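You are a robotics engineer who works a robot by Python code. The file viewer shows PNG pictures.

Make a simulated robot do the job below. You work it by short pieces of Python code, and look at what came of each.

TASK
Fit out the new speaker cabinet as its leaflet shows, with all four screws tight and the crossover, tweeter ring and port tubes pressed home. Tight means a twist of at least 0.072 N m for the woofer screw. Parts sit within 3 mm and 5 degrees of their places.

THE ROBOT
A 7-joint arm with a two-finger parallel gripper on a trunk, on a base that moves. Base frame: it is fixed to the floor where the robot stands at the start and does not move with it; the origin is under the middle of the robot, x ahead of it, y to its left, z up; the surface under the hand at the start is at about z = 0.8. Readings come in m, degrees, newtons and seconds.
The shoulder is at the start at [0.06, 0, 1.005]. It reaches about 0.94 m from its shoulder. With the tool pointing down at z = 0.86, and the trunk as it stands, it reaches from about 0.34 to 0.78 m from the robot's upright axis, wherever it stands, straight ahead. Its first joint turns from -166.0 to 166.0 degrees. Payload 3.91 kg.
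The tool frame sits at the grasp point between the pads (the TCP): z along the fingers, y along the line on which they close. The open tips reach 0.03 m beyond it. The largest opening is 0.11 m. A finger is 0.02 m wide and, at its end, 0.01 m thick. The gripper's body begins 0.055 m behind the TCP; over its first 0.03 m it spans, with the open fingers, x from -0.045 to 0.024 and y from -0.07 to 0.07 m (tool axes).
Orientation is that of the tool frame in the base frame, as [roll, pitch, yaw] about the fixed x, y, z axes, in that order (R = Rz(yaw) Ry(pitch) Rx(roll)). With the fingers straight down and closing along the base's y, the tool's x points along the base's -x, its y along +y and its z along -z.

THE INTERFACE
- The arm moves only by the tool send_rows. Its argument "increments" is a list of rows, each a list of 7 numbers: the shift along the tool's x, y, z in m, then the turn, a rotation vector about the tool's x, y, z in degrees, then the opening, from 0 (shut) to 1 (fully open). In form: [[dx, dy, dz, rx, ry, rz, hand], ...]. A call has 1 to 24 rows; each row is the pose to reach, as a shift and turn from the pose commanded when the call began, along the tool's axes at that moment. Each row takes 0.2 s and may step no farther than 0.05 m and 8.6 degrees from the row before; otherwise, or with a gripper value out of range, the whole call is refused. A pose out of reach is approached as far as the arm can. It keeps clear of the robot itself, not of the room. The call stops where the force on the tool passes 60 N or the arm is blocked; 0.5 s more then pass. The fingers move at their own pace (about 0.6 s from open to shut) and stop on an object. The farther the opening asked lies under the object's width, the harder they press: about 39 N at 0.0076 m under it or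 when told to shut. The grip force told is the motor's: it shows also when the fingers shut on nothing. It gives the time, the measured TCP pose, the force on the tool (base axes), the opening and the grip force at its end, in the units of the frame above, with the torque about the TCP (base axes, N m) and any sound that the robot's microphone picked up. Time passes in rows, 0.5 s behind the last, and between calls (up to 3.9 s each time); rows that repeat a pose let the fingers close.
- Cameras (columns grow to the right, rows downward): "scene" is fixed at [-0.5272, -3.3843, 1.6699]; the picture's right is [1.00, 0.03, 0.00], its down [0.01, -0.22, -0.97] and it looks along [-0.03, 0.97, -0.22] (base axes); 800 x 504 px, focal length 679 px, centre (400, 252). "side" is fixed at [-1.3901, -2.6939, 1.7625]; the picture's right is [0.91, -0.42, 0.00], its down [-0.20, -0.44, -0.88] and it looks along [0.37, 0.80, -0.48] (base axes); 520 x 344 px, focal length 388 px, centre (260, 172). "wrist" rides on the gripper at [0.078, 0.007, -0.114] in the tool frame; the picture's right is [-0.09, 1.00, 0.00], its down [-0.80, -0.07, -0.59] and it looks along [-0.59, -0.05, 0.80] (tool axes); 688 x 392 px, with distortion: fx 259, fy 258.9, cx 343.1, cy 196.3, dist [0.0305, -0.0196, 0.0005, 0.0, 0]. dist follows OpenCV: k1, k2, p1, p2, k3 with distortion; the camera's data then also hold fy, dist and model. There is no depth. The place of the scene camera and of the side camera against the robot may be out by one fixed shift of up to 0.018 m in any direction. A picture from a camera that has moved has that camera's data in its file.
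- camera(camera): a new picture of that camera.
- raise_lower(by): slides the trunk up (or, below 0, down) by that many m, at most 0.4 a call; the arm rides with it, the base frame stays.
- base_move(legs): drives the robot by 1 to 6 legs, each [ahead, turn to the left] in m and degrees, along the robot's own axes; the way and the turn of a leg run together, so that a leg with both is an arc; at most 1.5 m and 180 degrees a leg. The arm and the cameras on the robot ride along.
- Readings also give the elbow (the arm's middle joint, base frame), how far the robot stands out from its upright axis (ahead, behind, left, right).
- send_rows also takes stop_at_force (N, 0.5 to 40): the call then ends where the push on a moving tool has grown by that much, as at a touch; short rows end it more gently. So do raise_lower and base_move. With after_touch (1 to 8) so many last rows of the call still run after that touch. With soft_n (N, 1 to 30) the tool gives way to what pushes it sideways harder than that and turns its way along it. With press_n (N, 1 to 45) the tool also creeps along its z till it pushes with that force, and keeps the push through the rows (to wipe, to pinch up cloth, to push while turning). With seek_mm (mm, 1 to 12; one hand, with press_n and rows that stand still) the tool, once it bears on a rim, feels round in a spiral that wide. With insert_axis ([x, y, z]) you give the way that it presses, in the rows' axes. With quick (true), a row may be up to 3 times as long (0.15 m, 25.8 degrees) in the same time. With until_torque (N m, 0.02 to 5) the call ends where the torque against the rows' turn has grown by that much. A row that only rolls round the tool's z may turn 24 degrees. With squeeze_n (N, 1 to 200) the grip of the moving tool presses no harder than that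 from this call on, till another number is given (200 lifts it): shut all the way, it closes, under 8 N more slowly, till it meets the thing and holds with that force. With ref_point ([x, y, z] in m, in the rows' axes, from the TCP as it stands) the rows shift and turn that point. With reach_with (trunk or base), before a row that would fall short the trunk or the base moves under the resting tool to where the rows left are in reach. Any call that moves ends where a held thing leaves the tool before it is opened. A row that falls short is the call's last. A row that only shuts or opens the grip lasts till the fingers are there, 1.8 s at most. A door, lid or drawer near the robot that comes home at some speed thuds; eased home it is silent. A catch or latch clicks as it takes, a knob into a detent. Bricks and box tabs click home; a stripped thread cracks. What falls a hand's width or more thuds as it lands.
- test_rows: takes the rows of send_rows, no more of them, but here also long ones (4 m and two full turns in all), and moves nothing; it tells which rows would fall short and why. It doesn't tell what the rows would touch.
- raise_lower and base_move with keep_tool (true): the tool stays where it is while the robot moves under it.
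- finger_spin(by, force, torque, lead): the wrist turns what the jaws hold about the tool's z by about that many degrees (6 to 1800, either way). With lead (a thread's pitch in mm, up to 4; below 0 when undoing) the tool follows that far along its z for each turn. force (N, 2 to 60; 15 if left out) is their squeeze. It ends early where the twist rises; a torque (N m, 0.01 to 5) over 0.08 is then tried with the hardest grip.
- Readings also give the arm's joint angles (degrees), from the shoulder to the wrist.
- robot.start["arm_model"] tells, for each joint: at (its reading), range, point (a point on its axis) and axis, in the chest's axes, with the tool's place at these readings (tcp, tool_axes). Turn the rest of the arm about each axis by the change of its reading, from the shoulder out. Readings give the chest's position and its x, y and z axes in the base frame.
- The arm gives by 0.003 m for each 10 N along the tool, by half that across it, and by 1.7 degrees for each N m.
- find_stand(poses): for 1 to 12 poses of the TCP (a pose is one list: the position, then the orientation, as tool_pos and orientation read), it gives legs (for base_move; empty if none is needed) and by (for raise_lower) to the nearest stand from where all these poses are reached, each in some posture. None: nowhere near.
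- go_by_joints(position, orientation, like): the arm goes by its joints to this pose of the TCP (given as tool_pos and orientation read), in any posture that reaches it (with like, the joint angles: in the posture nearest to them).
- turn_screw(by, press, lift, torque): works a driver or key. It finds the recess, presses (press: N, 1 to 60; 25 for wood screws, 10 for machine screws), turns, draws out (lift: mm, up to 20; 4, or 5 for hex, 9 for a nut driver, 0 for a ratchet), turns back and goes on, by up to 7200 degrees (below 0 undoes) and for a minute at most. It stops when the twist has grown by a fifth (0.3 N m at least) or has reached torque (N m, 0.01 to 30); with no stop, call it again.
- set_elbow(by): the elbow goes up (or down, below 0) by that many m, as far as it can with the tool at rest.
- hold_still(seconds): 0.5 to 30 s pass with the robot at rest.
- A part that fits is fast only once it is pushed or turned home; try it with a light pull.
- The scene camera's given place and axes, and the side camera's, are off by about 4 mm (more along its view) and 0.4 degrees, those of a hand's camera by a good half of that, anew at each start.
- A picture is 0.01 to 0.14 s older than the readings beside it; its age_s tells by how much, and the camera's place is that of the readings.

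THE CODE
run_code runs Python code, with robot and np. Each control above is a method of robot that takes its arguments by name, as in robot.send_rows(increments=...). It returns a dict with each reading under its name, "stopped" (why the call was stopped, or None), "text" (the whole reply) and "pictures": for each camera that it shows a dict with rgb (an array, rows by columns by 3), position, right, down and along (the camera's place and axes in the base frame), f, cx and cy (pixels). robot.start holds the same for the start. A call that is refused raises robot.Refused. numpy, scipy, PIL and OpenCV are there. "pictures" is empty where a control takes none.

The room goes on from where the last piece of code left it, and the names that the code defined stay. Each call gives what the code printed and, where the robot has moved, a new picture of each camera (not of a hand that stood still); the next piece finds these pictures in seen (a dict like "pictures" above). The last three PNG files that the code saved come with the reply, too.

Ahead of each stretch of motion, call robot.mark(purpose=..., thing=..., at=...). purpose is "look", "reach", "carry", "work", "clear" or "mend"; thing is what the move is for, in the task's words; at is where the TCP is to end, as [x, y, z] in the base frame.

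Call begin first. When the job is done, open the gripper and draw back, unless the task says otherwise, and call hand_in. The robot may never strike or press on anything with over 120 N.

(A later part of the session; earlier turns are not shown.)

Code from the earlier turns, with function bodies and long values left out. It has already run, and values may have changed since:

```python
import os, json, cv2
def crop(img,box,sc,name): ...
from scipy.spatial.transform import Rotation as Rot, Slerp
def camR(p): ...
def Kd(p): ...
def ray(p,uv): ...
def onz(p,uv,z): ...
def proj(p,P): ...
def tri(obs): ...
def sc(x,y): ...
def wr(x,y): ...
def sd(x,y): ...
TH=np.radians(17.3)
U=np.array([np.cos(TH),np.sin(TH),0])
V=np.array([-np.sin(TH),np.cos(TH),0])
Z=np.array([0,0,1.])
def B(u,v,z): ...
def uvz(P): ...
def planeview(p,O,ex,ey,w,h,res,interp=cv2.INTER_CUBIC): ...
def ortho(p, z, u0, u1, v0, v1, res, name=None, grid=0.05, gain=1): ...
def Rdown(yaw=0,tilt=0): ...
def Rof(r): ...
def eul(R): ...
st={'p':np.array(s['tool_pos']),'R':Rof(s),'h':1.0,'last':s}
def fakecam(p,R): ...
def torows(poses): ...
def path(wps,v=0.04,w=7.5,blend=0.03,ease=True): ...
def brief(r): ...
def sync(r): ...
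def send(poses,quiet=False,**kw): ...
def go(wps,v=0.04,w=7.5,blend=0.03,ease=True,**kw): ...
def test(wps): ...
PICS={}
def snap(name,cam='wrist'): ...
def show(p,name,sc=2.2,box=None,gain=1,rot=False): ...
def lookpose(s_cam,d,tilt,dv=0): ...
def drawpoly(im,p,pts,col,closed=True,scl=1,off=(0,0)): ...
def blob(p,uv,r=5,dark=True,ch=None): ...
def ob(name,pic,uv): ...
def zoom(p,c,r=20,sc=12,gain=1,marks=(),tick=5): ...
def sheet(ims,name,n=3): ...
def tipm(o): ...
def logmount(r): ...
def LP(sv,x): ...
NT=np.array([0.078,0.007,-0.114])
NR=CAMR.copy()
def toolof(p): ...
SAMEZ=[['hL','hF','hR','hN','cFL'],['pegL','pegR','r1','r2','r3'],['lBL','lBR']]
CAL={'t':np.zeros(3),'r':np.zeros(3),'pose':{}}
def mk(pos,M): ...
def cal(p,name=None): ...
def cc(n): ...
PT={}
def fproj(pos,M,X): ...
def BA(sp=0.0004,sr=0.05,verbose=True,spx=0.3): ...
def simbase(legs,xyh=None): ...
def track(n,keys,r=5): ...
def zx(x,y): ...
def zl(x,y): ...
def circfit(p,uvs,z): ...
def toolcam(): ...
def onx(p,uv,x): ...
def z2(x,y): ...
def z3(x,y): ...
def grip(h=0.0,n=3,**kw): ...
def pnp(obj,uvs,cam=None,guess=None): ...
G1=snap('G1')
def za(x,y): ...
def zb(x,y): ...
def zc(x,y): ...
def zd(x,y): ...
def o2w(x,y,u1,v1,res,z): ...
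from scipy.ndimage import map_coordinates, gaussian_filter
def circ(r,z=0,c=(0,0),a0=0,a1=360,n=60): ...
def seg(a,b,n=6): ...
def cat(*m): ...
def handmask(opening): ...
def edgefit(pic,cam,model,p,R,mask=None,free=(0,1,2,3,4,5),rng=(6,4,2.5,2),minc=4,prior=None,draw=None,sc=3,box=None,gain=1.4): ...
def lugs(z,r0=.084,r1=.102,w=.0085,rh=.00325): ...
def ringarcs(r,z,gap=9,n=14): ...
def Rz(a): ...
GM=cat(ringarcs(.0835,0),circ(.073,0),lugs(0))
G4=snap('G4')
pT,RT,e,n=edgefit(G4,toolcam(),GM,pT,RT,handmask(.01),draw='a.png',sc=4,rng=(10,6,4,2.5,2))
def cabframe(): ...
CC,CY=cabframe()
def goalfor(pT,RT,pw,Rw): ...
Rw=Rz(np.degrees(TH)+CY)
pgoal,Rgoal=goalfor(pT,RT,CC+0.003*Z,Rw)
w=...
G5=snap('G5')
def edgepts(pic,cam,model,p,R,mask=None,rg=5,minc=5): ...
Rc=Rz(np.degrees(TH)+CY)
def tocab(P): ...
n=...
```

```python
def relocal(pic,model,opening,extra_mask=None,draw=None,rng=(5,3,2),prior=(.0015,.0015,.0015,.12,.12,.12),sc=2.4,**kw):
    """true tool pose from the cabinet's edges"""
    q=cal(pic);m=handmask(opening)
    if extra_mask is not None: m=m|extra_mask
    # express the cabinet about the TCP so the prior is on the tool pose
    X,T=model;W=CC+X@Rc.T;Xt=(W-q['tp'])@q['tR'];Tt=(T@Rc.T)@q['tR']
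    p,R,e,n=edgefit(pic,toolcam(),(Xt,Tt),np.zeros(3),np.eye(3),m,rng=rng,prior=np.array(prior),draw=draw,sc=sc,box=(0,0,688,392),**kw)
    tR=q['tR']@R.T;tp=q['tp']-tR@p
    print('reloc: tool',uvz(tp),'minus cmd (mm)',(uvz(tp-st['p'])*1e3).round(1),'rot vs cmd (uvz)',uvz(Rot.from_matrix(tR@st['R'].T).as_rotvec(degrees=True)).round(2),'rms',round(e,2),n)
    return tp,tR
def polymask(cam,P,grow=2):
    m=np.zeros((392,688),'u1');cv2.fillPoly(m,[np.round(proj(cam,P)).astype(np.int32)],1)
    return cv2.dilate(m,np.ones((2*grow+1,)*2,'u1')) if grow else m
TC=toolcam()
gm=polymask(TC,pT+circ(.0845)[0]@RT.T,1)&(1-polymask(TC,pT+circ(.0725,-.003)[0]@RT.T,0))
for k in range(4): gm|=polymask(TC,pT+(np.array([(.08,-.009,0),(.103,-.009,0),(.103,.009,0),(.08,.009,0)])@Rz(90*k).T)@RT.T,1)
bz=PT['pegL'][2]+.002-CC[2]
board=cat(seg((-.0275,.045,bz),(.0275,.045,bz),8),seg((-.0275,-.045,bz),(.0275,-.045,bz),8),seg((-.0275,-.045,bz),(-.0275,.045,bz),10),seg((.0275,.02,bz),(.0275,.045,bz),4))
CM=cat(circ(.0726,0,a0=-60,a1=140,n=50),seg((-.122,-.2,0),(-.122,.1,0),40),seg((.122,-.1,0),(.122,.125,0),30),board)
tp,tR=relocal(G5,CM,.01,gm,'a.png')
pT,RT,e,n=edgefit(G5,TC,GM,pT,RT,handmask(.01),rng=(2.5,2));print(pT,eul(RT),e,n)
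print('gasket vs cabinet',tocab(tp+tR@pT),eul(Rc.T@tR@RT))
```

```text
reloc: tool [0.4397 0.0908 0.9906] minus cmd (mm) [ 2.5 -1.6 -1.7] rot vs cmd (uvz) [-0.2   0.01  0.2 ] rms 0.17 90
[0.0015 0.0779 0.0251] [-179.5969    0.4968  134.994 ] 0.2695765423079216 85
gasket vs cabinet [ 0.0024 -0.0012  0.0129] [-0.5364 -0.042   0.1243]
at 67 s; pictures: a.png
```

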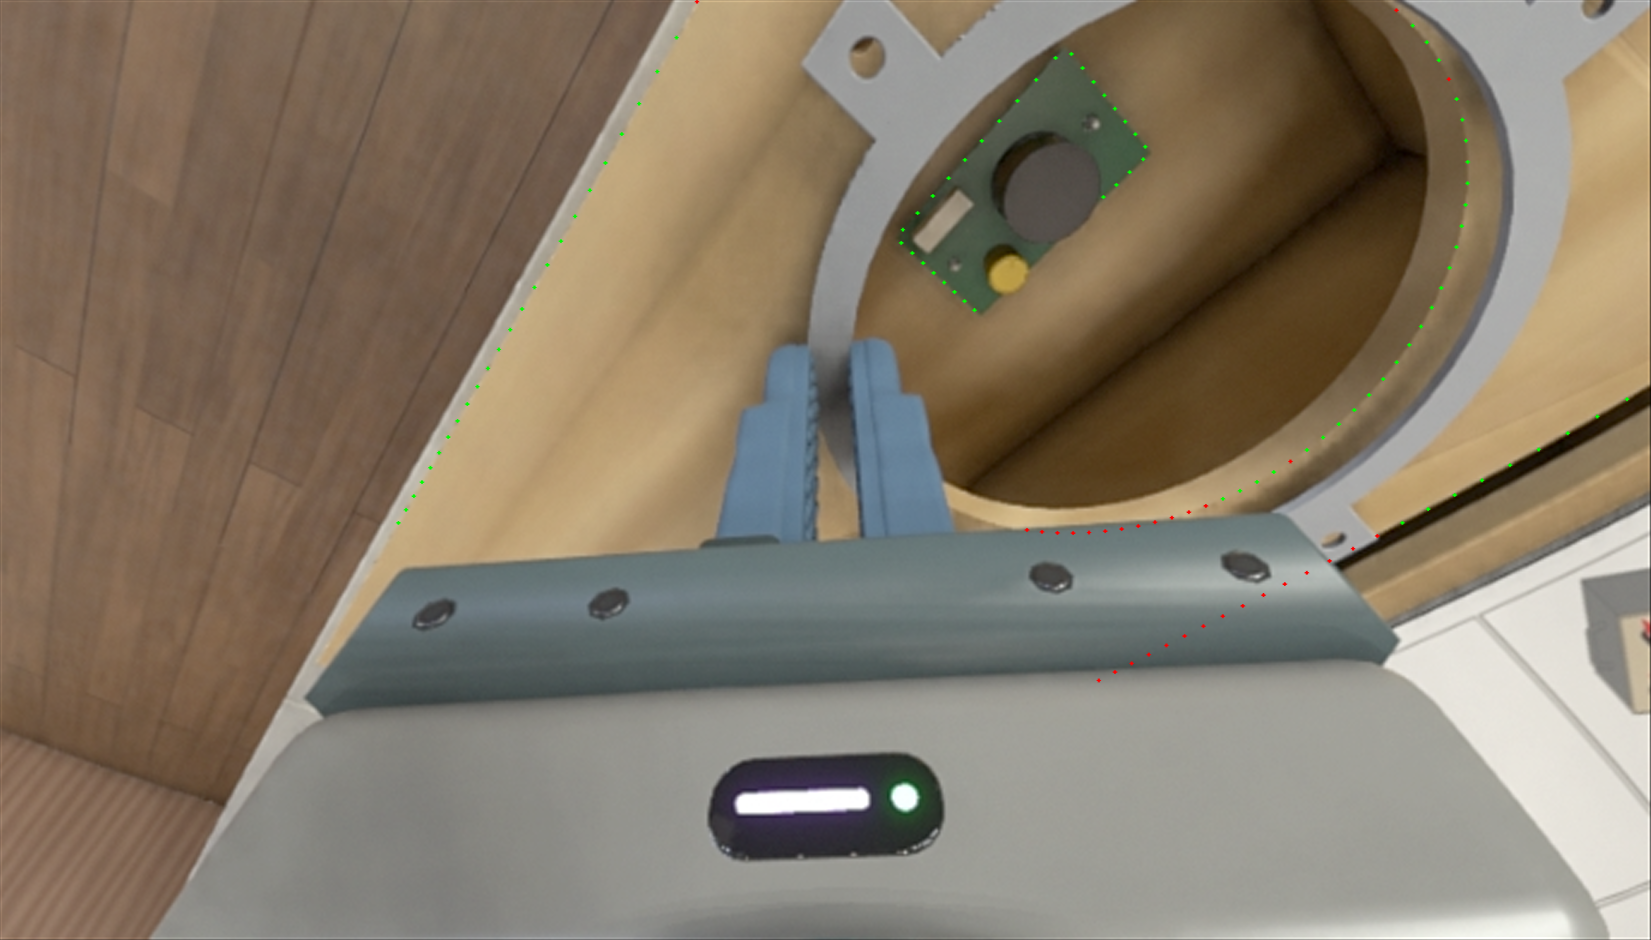

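```python
def adopt(tp,tR): st['p'],st['R']=tp.copy(),tR.copy()
adopt(tp,tR)
pgoal,Rgoal=goalfor(pT,RT,CC+0.003*Z,Rw)
print(uvz(pgoal),(pgoal+Rgoal@[0,-.01,.03])[2]-CC[2])
go([(pgoal+0.003*Z,Rgoal,None)],v=0.004)
G6=snap('G6')
CM=cat(circ(.0726,-.018,a0=-60,a1=140,n=50),seg((-.122,-.2,0),(-.122,.1,0),40),seg((.122,-.1,0),(.122,.125,0),30),board)
tp,tR=relocal(G6,CM,.01,gm,'a.png')
pT,RT,e,n=edgefit(G6,TC,GM,pT,RT,handmask(.01),rng=(2.5,2));print(pT,eul(RT),e,n)
print('gasket vs cabinet',tocab(tp+tR@pT),eul(Rc.T@tR@RT))
q=cal(G5);E=edgepts(G5,q,circ(.0726,-.016,a0=-40,a1=100,n=30),CC,Rc,None,6)
sheet([zoom(G6,(362,24),20,14,1.3),zoom(G6,(665,12),20,14,1.3)],'b.png')
```

```text
[0.4372 0.0919 0.9802] -0.0009042643682217744
t 68.2 uvz [0.4356 0.0933 0.9845] ori [-179.7, -0.2, 152.9] F(uvz) [ 0.8 -0.2 -0.5] T(uvz) [-0.01 -0.01 -0.03] open 0.0082 ff 38.8 q [-30.5, 18.1, 23.2, 107.7, -8.8, 56.1, 12.2] | stop: None
   > joints allow a turn about the tool's z of: [170.0, -230.0]
   > stops so far: 1
reloc: tool [0.4359 0.0886 0.9821] minus cmd (mm) [-1.3 -3.3 -1.1] rot vs cmd (uvz) [ 1.46 -0.58  0.07] rms 0.3 74
[0.0014 0.0779 0.0252] [-179.4907    0.4072  134.9651] 0.24184129043153624 85
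gasket vs cabinet [-0.0012 -0.0026  0.0068] [ 1.5604 -0.5107  0.0919]
at 68 s; pictures: scene, wrist, side, a.png, b.png
```

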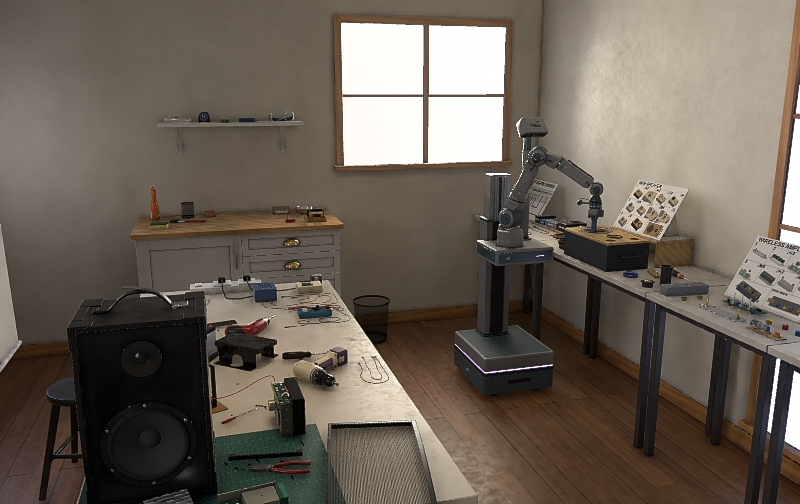

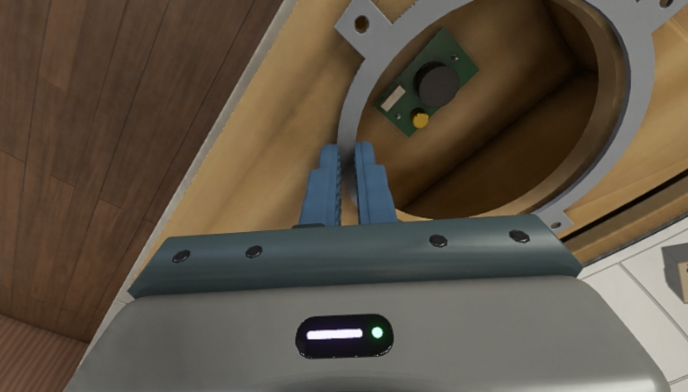

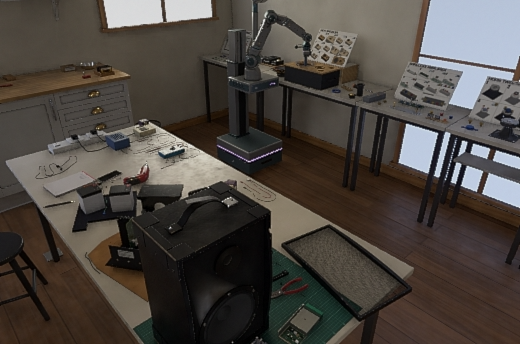

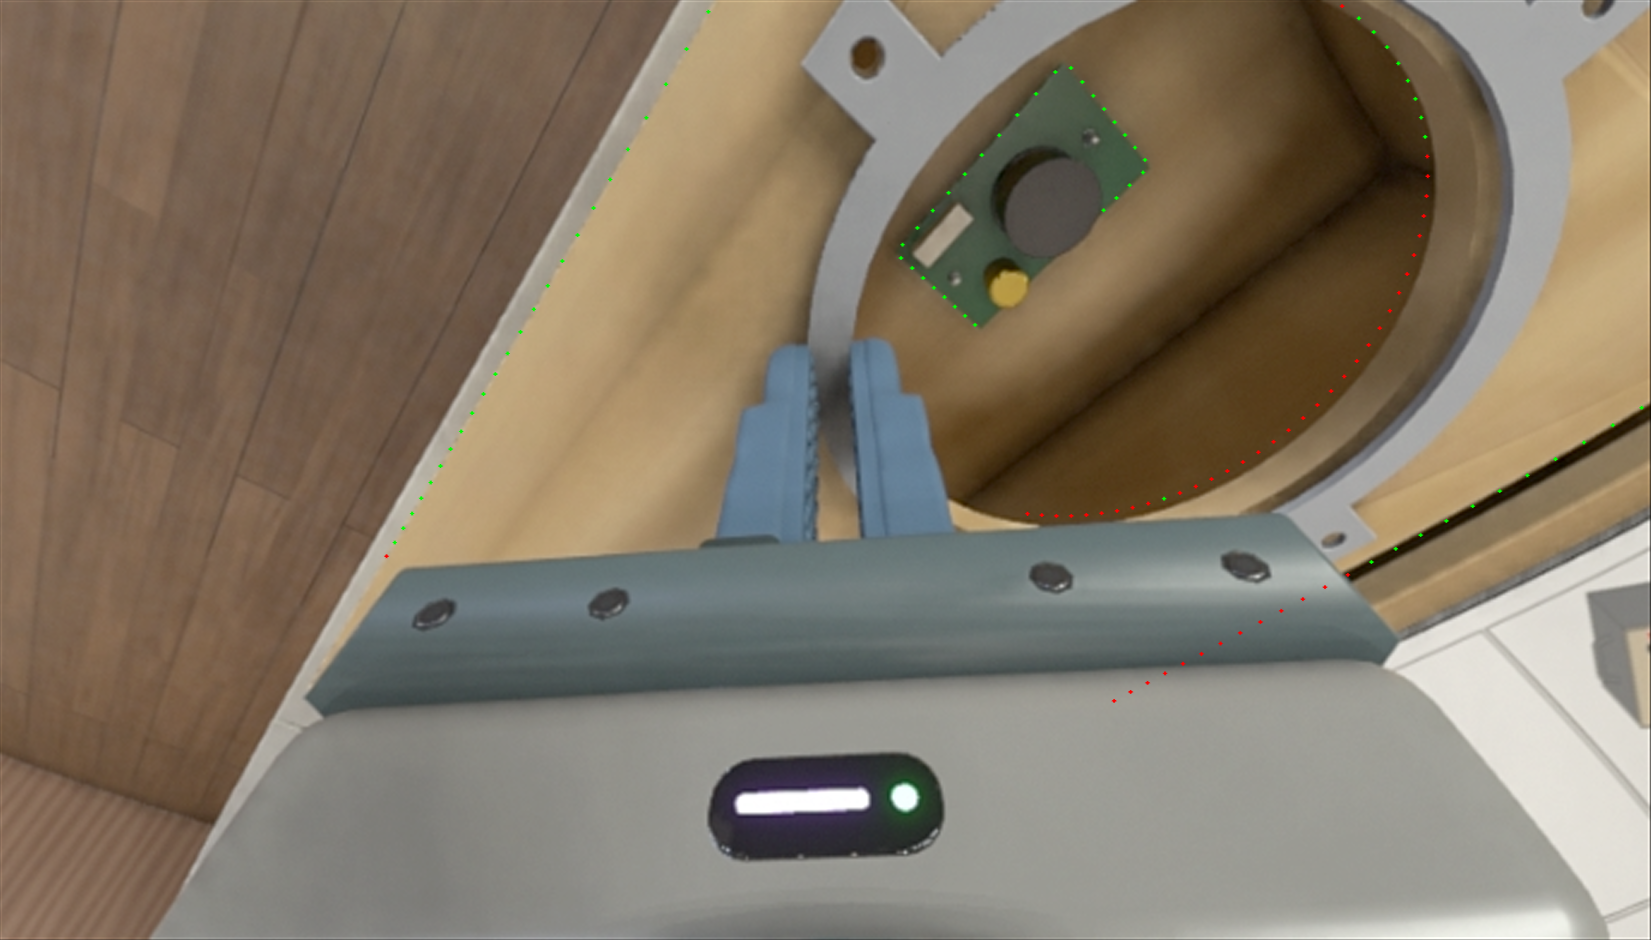

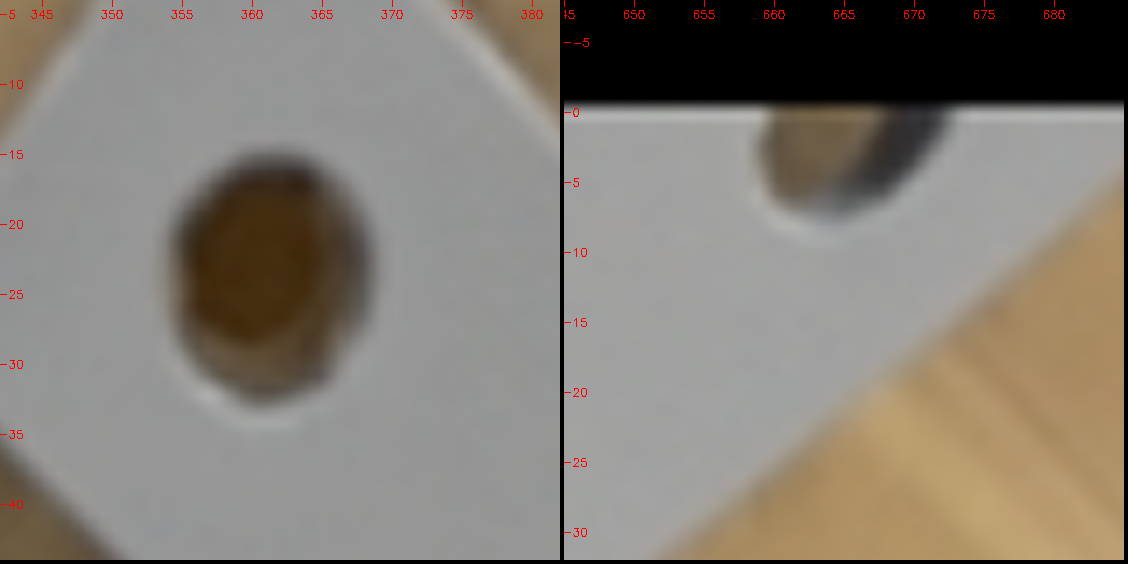

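```python
CM0=cat(circ(.0726,0,a0=-60,a1=140,n=50),seg((-.122,-.2,0),(-.122,.1,0),40),seg((.122,-.1,0),(.122,.125,0),30),board)
def camat(tp,tR,pic=None):
    q=mk(tp+tR@(NT+CAL['t']),tR@Rot.from_rotvec(CAL['r']).as_matrix()@NR);q['tp'],q['tR']=tp,tR
    if pic is not None: q['rgb']=pic['rgb']
    return q
tp5,tR5=relocal(G5,CM0,.01,gm);q=camat(tp5,tR5,G5)
E=edgepts(G5,q,circ(.0726,-.015,a0=-40,a1=100,n=30),CC,Rc,None,5)
for th in(.012,.014,.015,.016): print(th,np.percentile(np.linalg.norm(tocab(onz(q,E,CC[2]-th))[:,:2],axis=1),[25,50,75]))
CM=cat(circ(.0726,-.015,a0=-60,a1=140,n=50),circ(.0726,0,a0=10,a1=110,n=20),seg((-.122,-.2,0),(-.122,.1,0),40),seg((.122,-.1,0),(.122,.125,0),30),board)
tp,tR=relocal(G6,CM,.01,gm,'a.png',rng=(4,3,2))
print('gasket vs cabinet',tocab(tp+tR@pT),eul(Rc.T@tR@RT),'tip',(tp+tR@[0,-.01,.03])[2]-CC[2])
```

```text
reloc: tool [0.4397 0.0908 0.9906] minus cmd (mm) [ 2.5 -1.1  7.4] rot vs cmd (uvz) [-0.54 -0.05  0.12] rms 0.17 90
0.012 [0.0724 0.0725 0.0725]
0.014 [0.074  0.0743 0.0744]
0.015 [0.0747 0.0753 0.0755]
0.016 [0.0754 0.0762 0.0765]
reloc: tool [0.4356 0.0909 0.9815] minus cmd (mm) [-1.6 -1.  -1.6] rot vs cmd (uvz) [ 0.75 -0.85  0.13] rms 0.42 116
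gasket vs cabinet [-0.0014 -0.0005  0.0058] [ 0.8491 -0.7667  0.1585] tip 0.00025321720587778707
at 68 s; pictures: a.png
```

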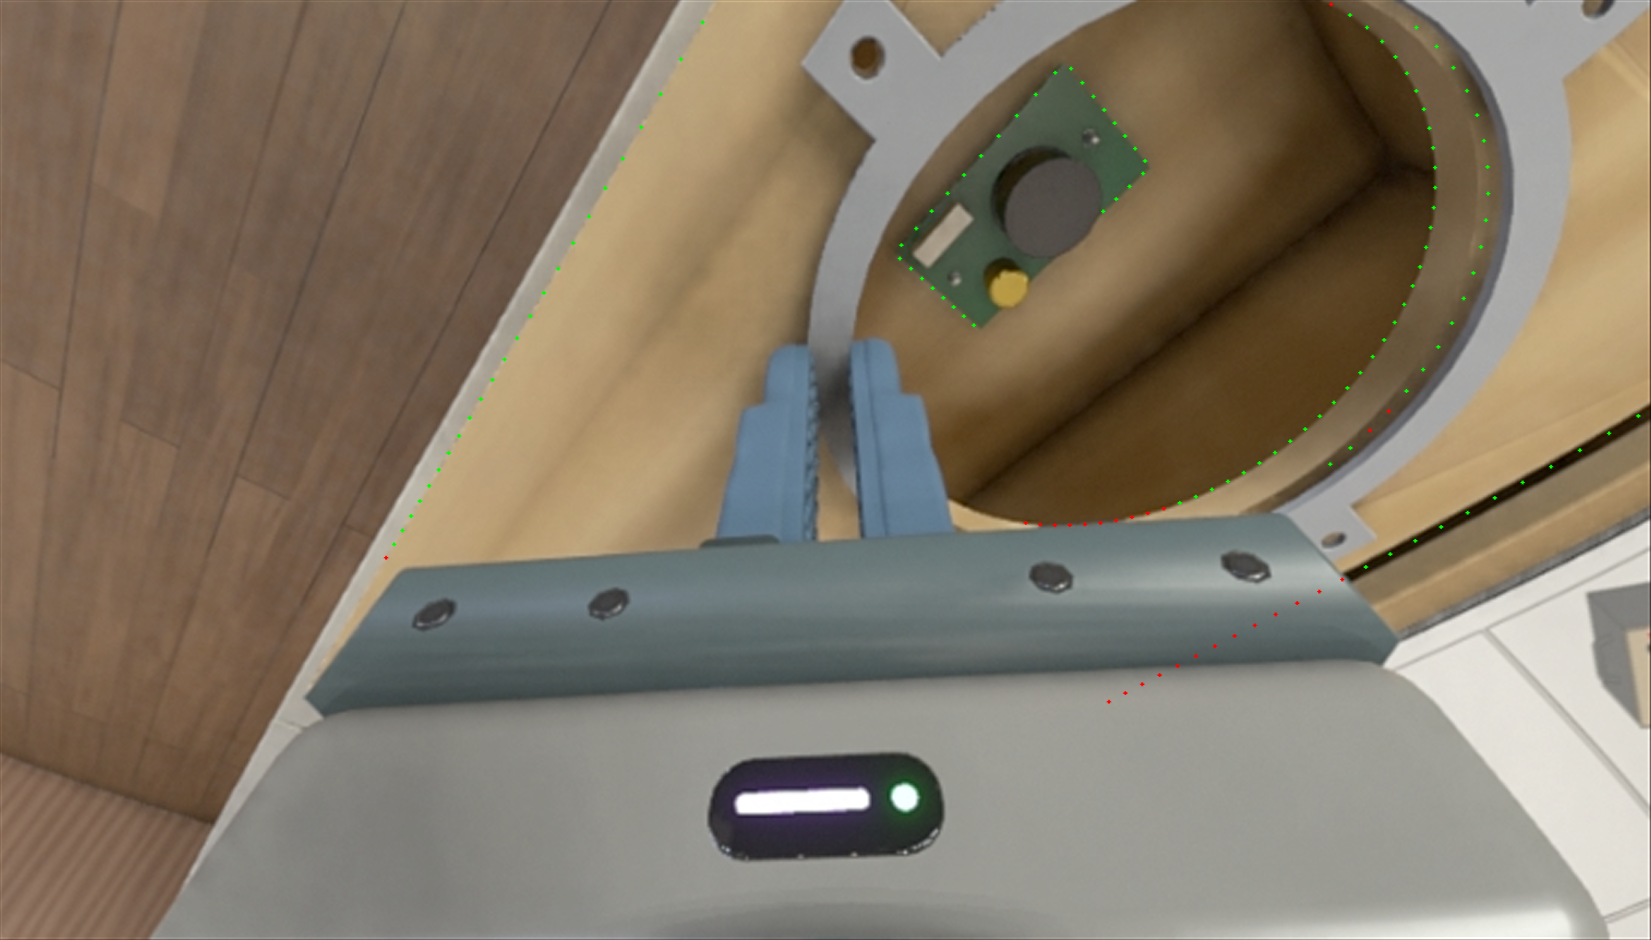

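```python
CM=cat(circ(.0726,-.012,a0=-60,a1=140,n=50),circ(.0726,0,a0=10,a1=110,n=20),seg((-.122,-.2,0),(-.122,.1,0),40),seg((.122,-.1,0),(.122,.125,0),30),board)
tp,tR=relocal(G6,CM,.01,gm,rng=(4,3,2))
print('gasket vs cabinet',tocab(tp+tR@pT),eul(Rc.T@tR@RT),'tip',(tp+tR@[0,-.01,.03])[2]-CC[2])
q=camat(tp,tR,G6)
sheet([zoom(G6,(362,24),20,14,1.8,list(proj(q,PT['hN']+circ(.00275,n=8)[0]))+list(proj(TC,pT+(circ(.00325,0,(-.094,0),n=8)[0])@RT.T)))],'a.png')
```

```text
reloc: tool [0.4366 0.0915 0.9853] minus cmd (mm) [-0.6 -0.4  2.1] rot vs cmd (uvz) [ 0.46 -0.13  0.11] rms 0.13 116
gasket vs cabinet [-0.0007 -0.0001  0.0086] [ 0.5659 -0.0409  0.1388] tip 0.004101742060041658
at 68 s; pictures: a.png
```

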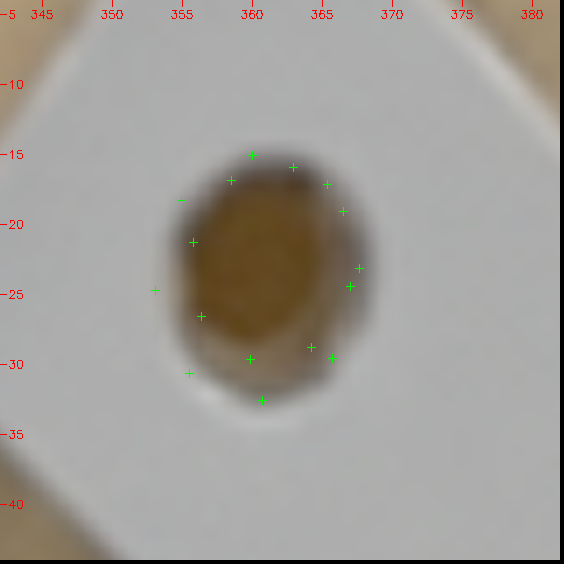

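```python
a=onz(q,(361.3,23.6),(tp+tR@(pT+RT@[-.094,0,0]))[2]);b=onz(q,(360.2,22.0),CC[2]);print(tocab(a),tocab(b))
adopt(tp,tR)
r=go([(tp+Rc@[0.0004,0,-0.0055],None,None)],v=0.0015,ease=False,stop_at_force=2)
G7=snap('G7')
tp,tR=relocal(G7,CM,.01,gm,rng=(4,3,2))
pT,RT,e,n=edgefit(G7,TC,GM,pT,RT,handmask(.01),rng=(2.5,2));print(pT,eul(RT),e,n)
print('gasket vs cabinet',tocab(tp+tR@pT),eul(Rc.T@tR@RT),'tip',(tp+tR@[0,-.01,.03])[2]-CC[2])
sheet([zoom(G7,(362,24),20,14,1.8),zoom(G7,(665,12),20,14,1.8),zoom(G7,(556,222),20,14,1.8)],'a.png')
```

```text
[-0.0944  0.0001  0.0085] [-0.0947  0.0002  0.    ]
t 69.8 uvz [0.4377 0.0918 0.9797] ori [-179.7, -0.1, 152.9] F(uvz) [-0.8 -0.1  0.3] T(uvz) [-0.04 -0.01 -0.02] open 0.0082 ff 39.2 q [-30.6, 18.5, 23.1, 107.9, -9.1, 55.5, 12.5] | stop: stopped in row 4: the force on the tool changed by as much as was asked; the commanded pose now lies on the row's line, as far along as the tool got
   > joints allow a turn about the tool's z of: [170.0, -230.0]
   > stops so far: 1
   > stopped in row 4: the force on the tool changed by as much as was asked; the commanded pose now lies on the row's line, as far along as the tool got
reloc: tool [0.4375 0.0914 0.9807] minus cmd (mm) [-0.2 -0.3  1. ] rot vs cmd (uvz) [ 0.13 -0.03  0.08] rms 0.14 108
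[0.0014 0.078  0.0253] [-179.5298    0.4041  134.9518] 0.22037473485763964 85
gasket vs cabinet [ 0.0003 -0.0001  0.004 ] [ 0.4588 -0.1535  0.1572] tip -0.0004560831602246074
at 70 s; pictures: scene, wrist, side, a.png
```

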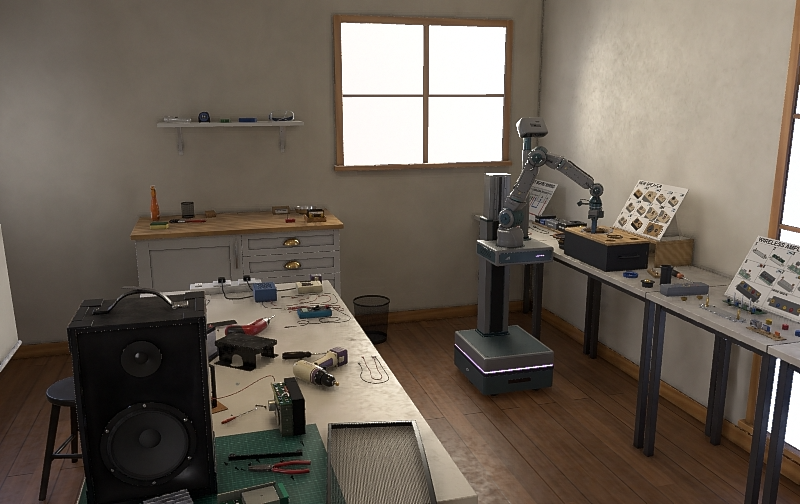

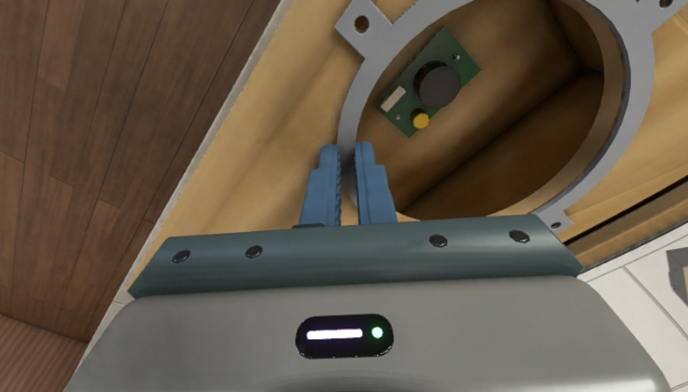

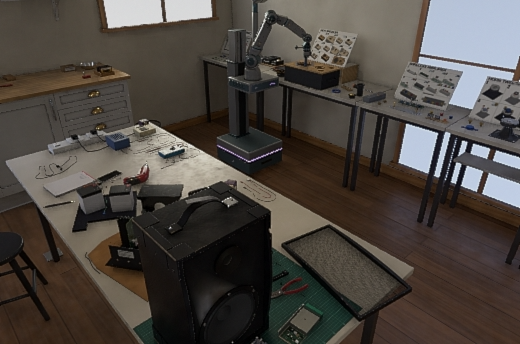

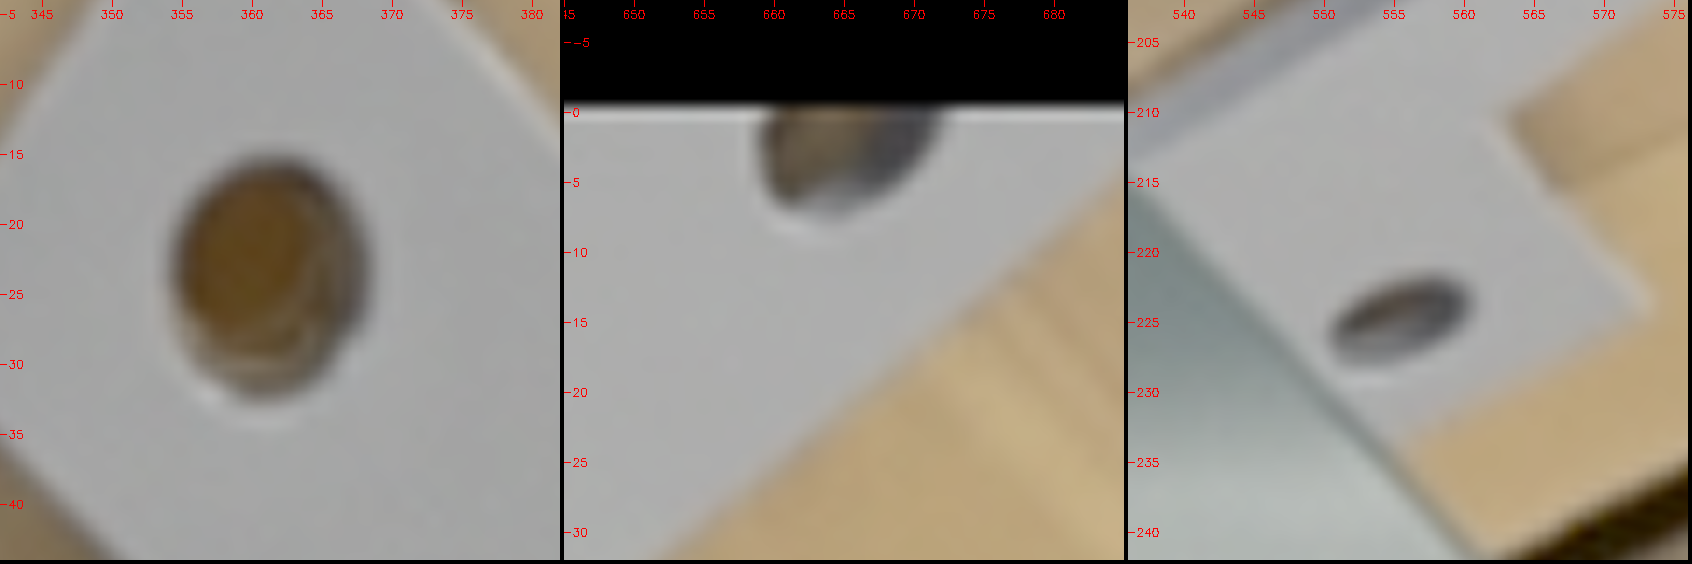

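```python
adopt(tp,tR)
robot.mark(purpose='clear',thing='gasket',at=list(tp+0.05*Z))
send([(tp,tR,0.10),(tp,tR,0.16),(tp,tR,0.22),(tp,tR,0.22)],quiet=True)
go([(tp+0.02*Z,None,0.24),(B(0.445,0.11,1.05),None,0.4)],v=0.025,blend=0.01)
G8=snap('G8');q=cal(G8)
CM2=cat(circ(.0726,-.012,a0=-60,a1=140,n=50),seg((-.122,-.2,0),(-.122,.1,0),40),seg((.122,-.2,0),(.122,.125,0),30),seg((-.12,.128,0),(.12,.128,0),30))
tp,tR=relocal(G8,CM2,.044,None,rng=(4,3,2));q=camat(tp,tR,G8)
p_,R_,e,n=edgefit(G8,q,GM,CC+.003*Z,Rc,handmask(.044),free=(0,1,2,5),draw='a.png',sc=4);print(tocab(p_),eul(Rc.T@R_),e,n)
```

```text
t 72.3 uvz [0.4442 0.1125 1.0486] ori [-179.7, -0.1, 152.9] F(uvz) [-0.5  0.3  1.2] T(uvz) [0.02 0.03 0.01] open 0.0435 ff 0.2 q [-31.3, 13.2, 24.6, 103.0, -6.5, 65.2, 12.8] | stop: None
   > joints allow a turn about the tool's z of: [160.0, -240.0]
   > stops so far: 1
reloc: tool [0.4442 0.1111 1.0487] minus cmd (mm) [-0.8  1.1 -1.3] rot vs cmd (uvz) [-0.28  0.09 -0.07] rms 0.11 92
[0.0003 0.0001 0.0034] [0.     0.     0.1288] 0.2934660281425948 168
at 72 s; pictures: scene, wrist, side, a.png
```

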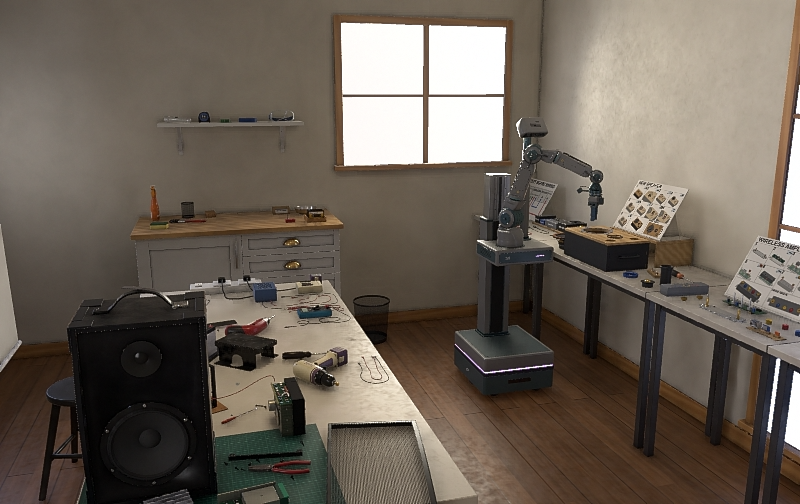

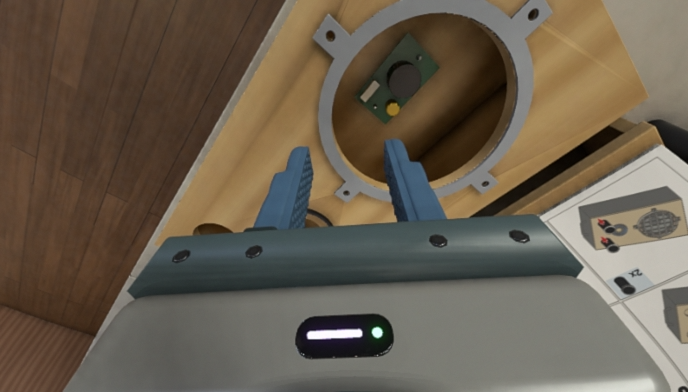

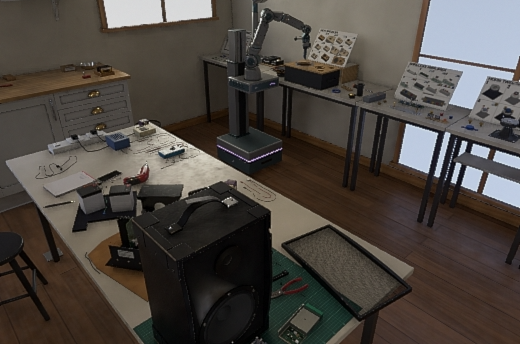

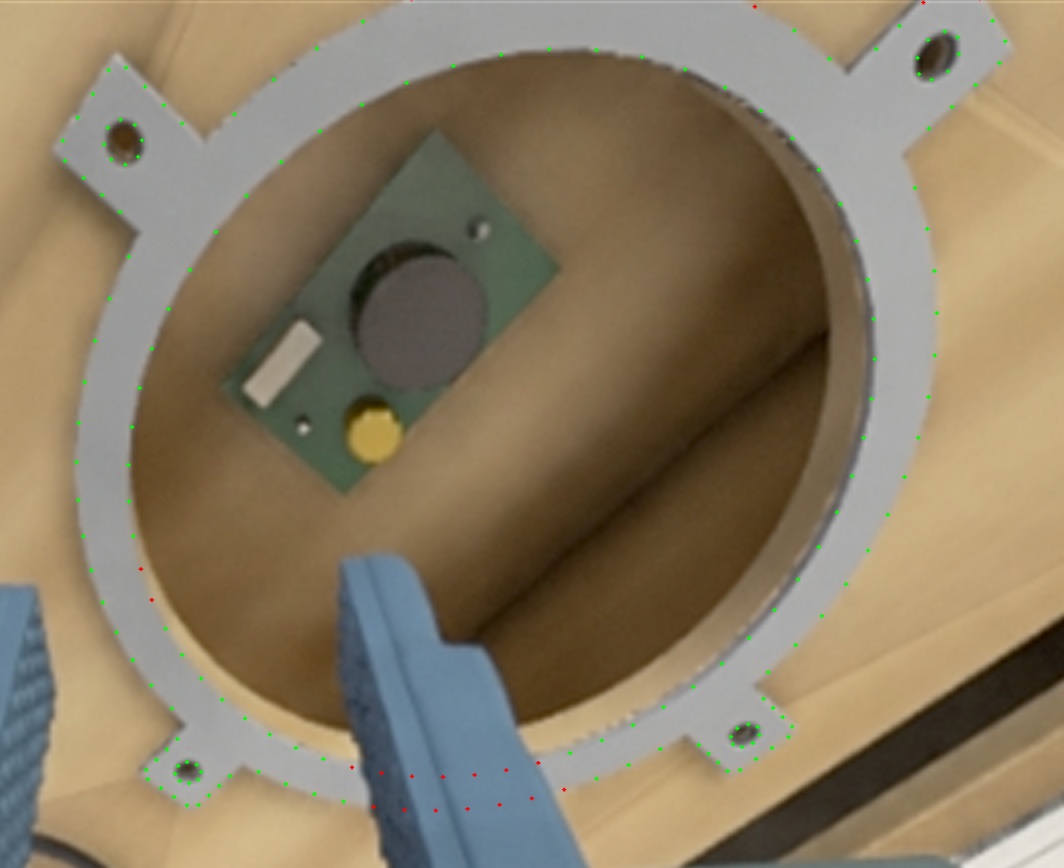

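```python
adopt(tp,tR)
robot.mark(purpose='reach',thing='woofer',at=list(B(0.449,0.393,0.88)))
go([(B(0.44,0.33,1.035),Rdown(-8),0.6),(B(0.435,0.393,0.96),Rdown(0),0.68)],v=0.035,blend=0.06)
V1=snap('V1');show(V1,'a.png',2.4,gain=1.6)
sheet([zoom(G1,(280,60),75,6,2.0,tick=10)],'b.png')
crop((255*(seen['scene']['rgb']/255.)**.6).astype('u1'),(530,195,610,265),12,'c.png')
```

```text
t 75.1 uvz [0.4357 0.3929 0.96  ] ori [179.8, -0.1, -163.1] F(uvz) [0.5 0.8 0. ] T(uvz) [ 0.   -0.02 -0.02] open 0.0747 ff 0.1 q [-49.1, 6.2, 43.9, 129.1, -5.7, 46.6, 7.3] | stop: None
   > joints allow a turn about the tool's z of: [170.0, -240.0]
   > stops so far: 1
at 75 s; pictures: scene, wrist, side, a.png, b.png, c.png
```

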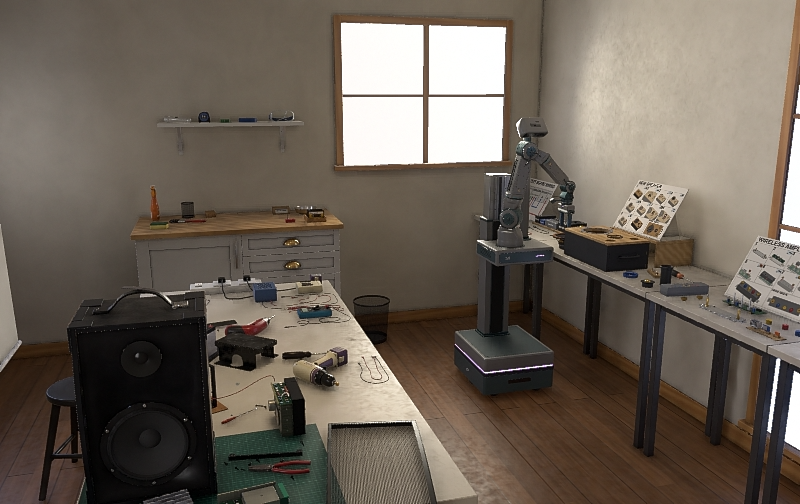

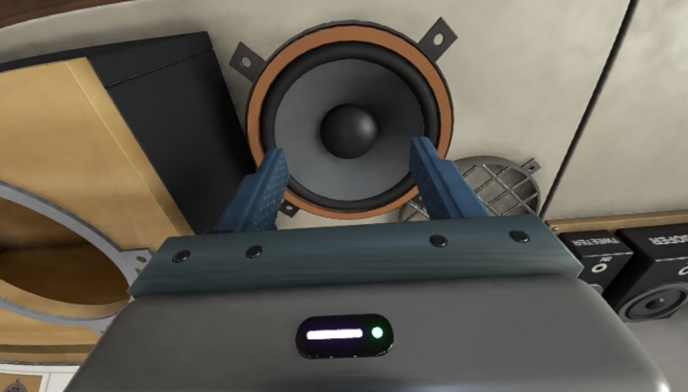

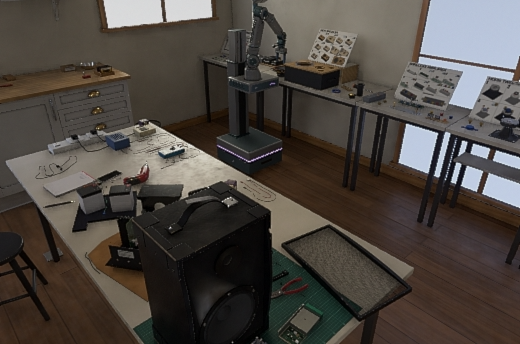

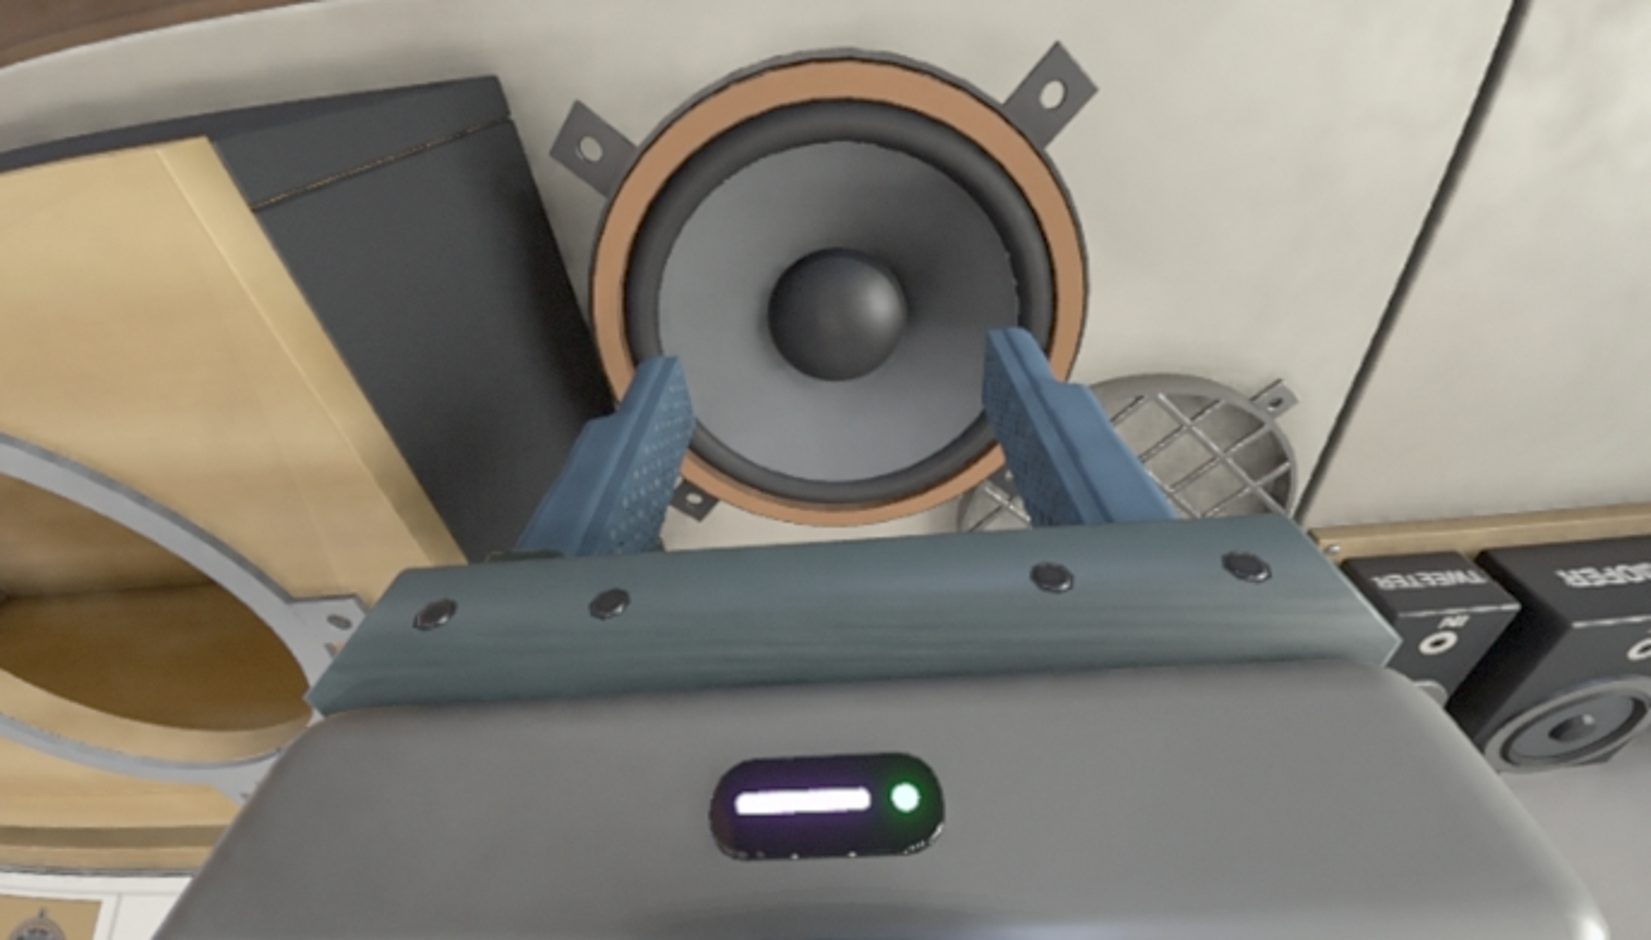

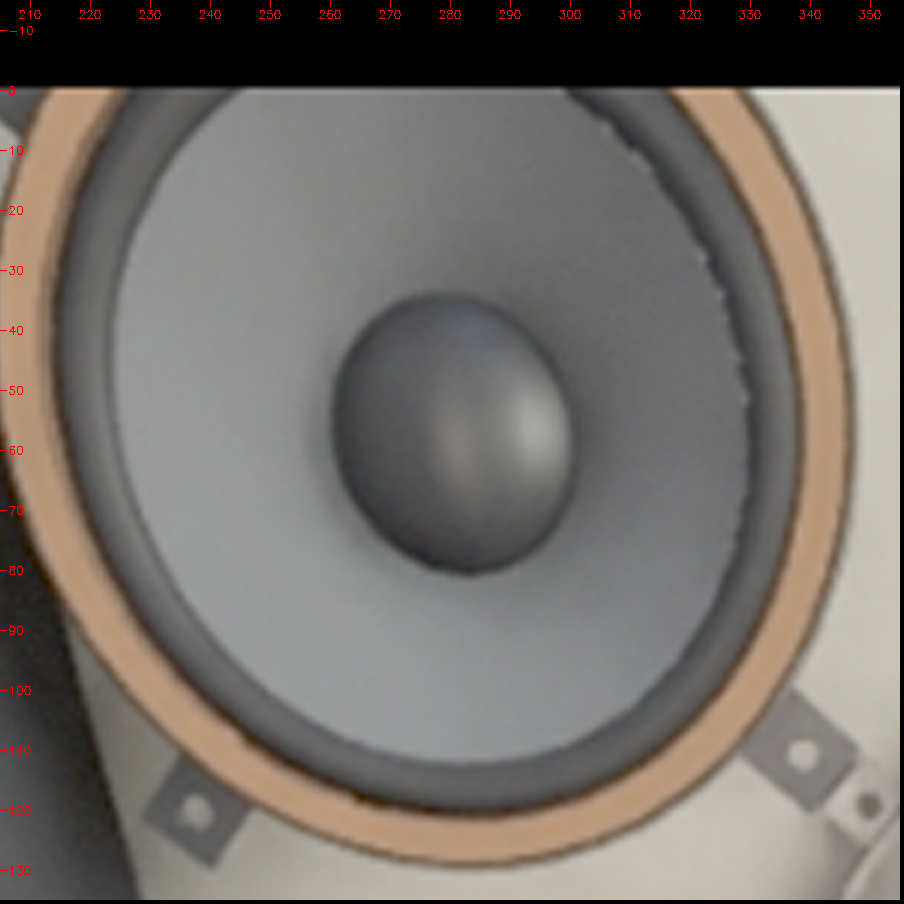

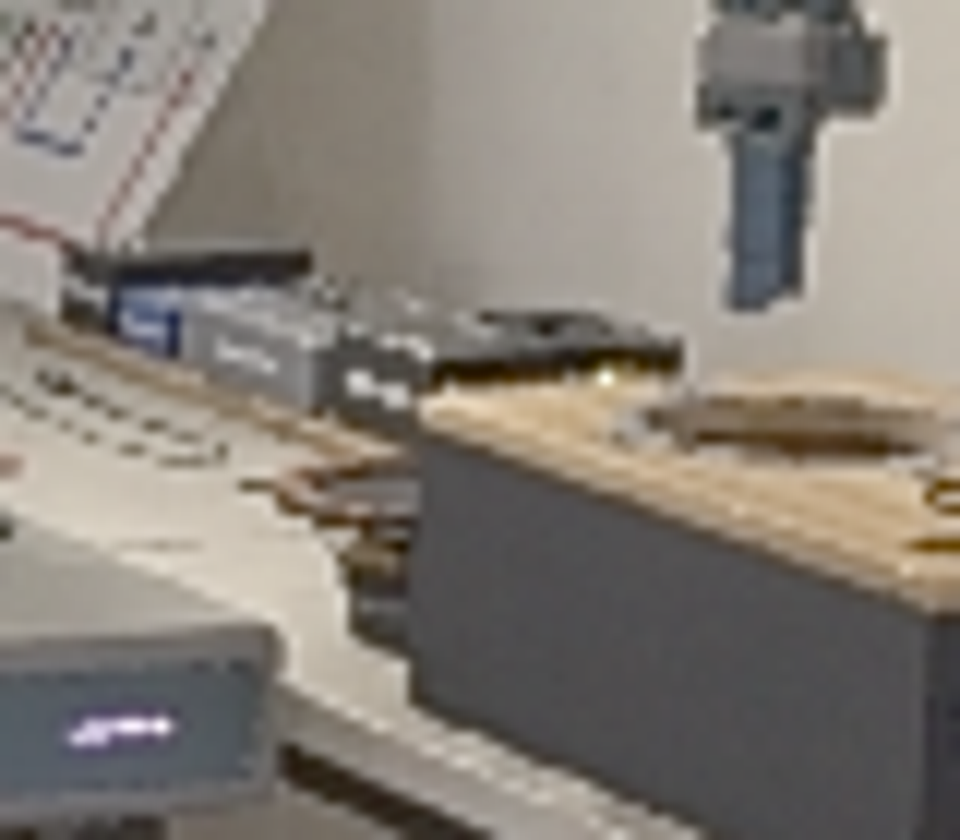

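```python
ob('w2','G1',blob(G1,(339,110.6),5,False));ob('w1','G1',blob(G1,(237.5,120),5,False))
ob('w1','V1',blob(V1,wr(694,498),5,False));ob('w4','V1',blob(V1,wr(590,148),8,False));ob('w3','V1',blob(V1,wr(1052,93),8,False))
ob('k3','V1',wr(1274,401));ob('k3','G1',zb(1669,93));ob('k4','G1',zb(1142,146))
SAMEZ+= [['w1','w2','w3','w4'],['k1','k3','k4']]
BA(0.001,0.1,verbose=False)
for k in('w1','w2','w3','w4','k1','k3','k4'): print(k,uvz(PT[k]))
wc=(PT['w1']+PT['w3']+PT['w2']+PT['w4'])/4;print(uvz(wc),np.linalg.norm(PT['w1']-PT['w3']),np.linalg.norm(PT['w2']-PT['w4']))
w_=uvz(wc)
ims=[ortho(cc(n),wc[2],w_[0]-.1,w_[0]+.1,w_[1]-.1,w_[1]+.1,0.00022,None,0.02,2.0) for n in('V1','G1')]
sheet(ims,'a.png');print(uvz(cc('V1')['position']),uvz(cc('G1')['position']))
```

```text
cost 79.7 dof 112 t mm [-1.7 -2.2  0.3] [0.5 0.3 0.8] r deg [ 0.17 -0.08 -0.04] [0.08 0.11 0.08] fing [ 1.8 -0.5 -0.3]
[('pegL', 'X6', array([ 0.6, -1.2]))]
w1 [0.5182 0.3273 0.8735]
w2 [0.5168 0.459  0.8734]
w3 [0.385  0.4586 0.8734]
w4 [0.3862 0.3263 0.8734]
k1 [0.6702 0.4715 0.8068]
k3 [0.536  0.6036 0.8068]
k4 [0.5379 0.4715 0.8068]
[0.4515 0.3928 0.8734] 0.1870218284674958 0.18628834455852647
[0.3597 0.3972 1.0767] [0.4783 0.4752 1.2188]
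at 75 s; pictures: a.png
```

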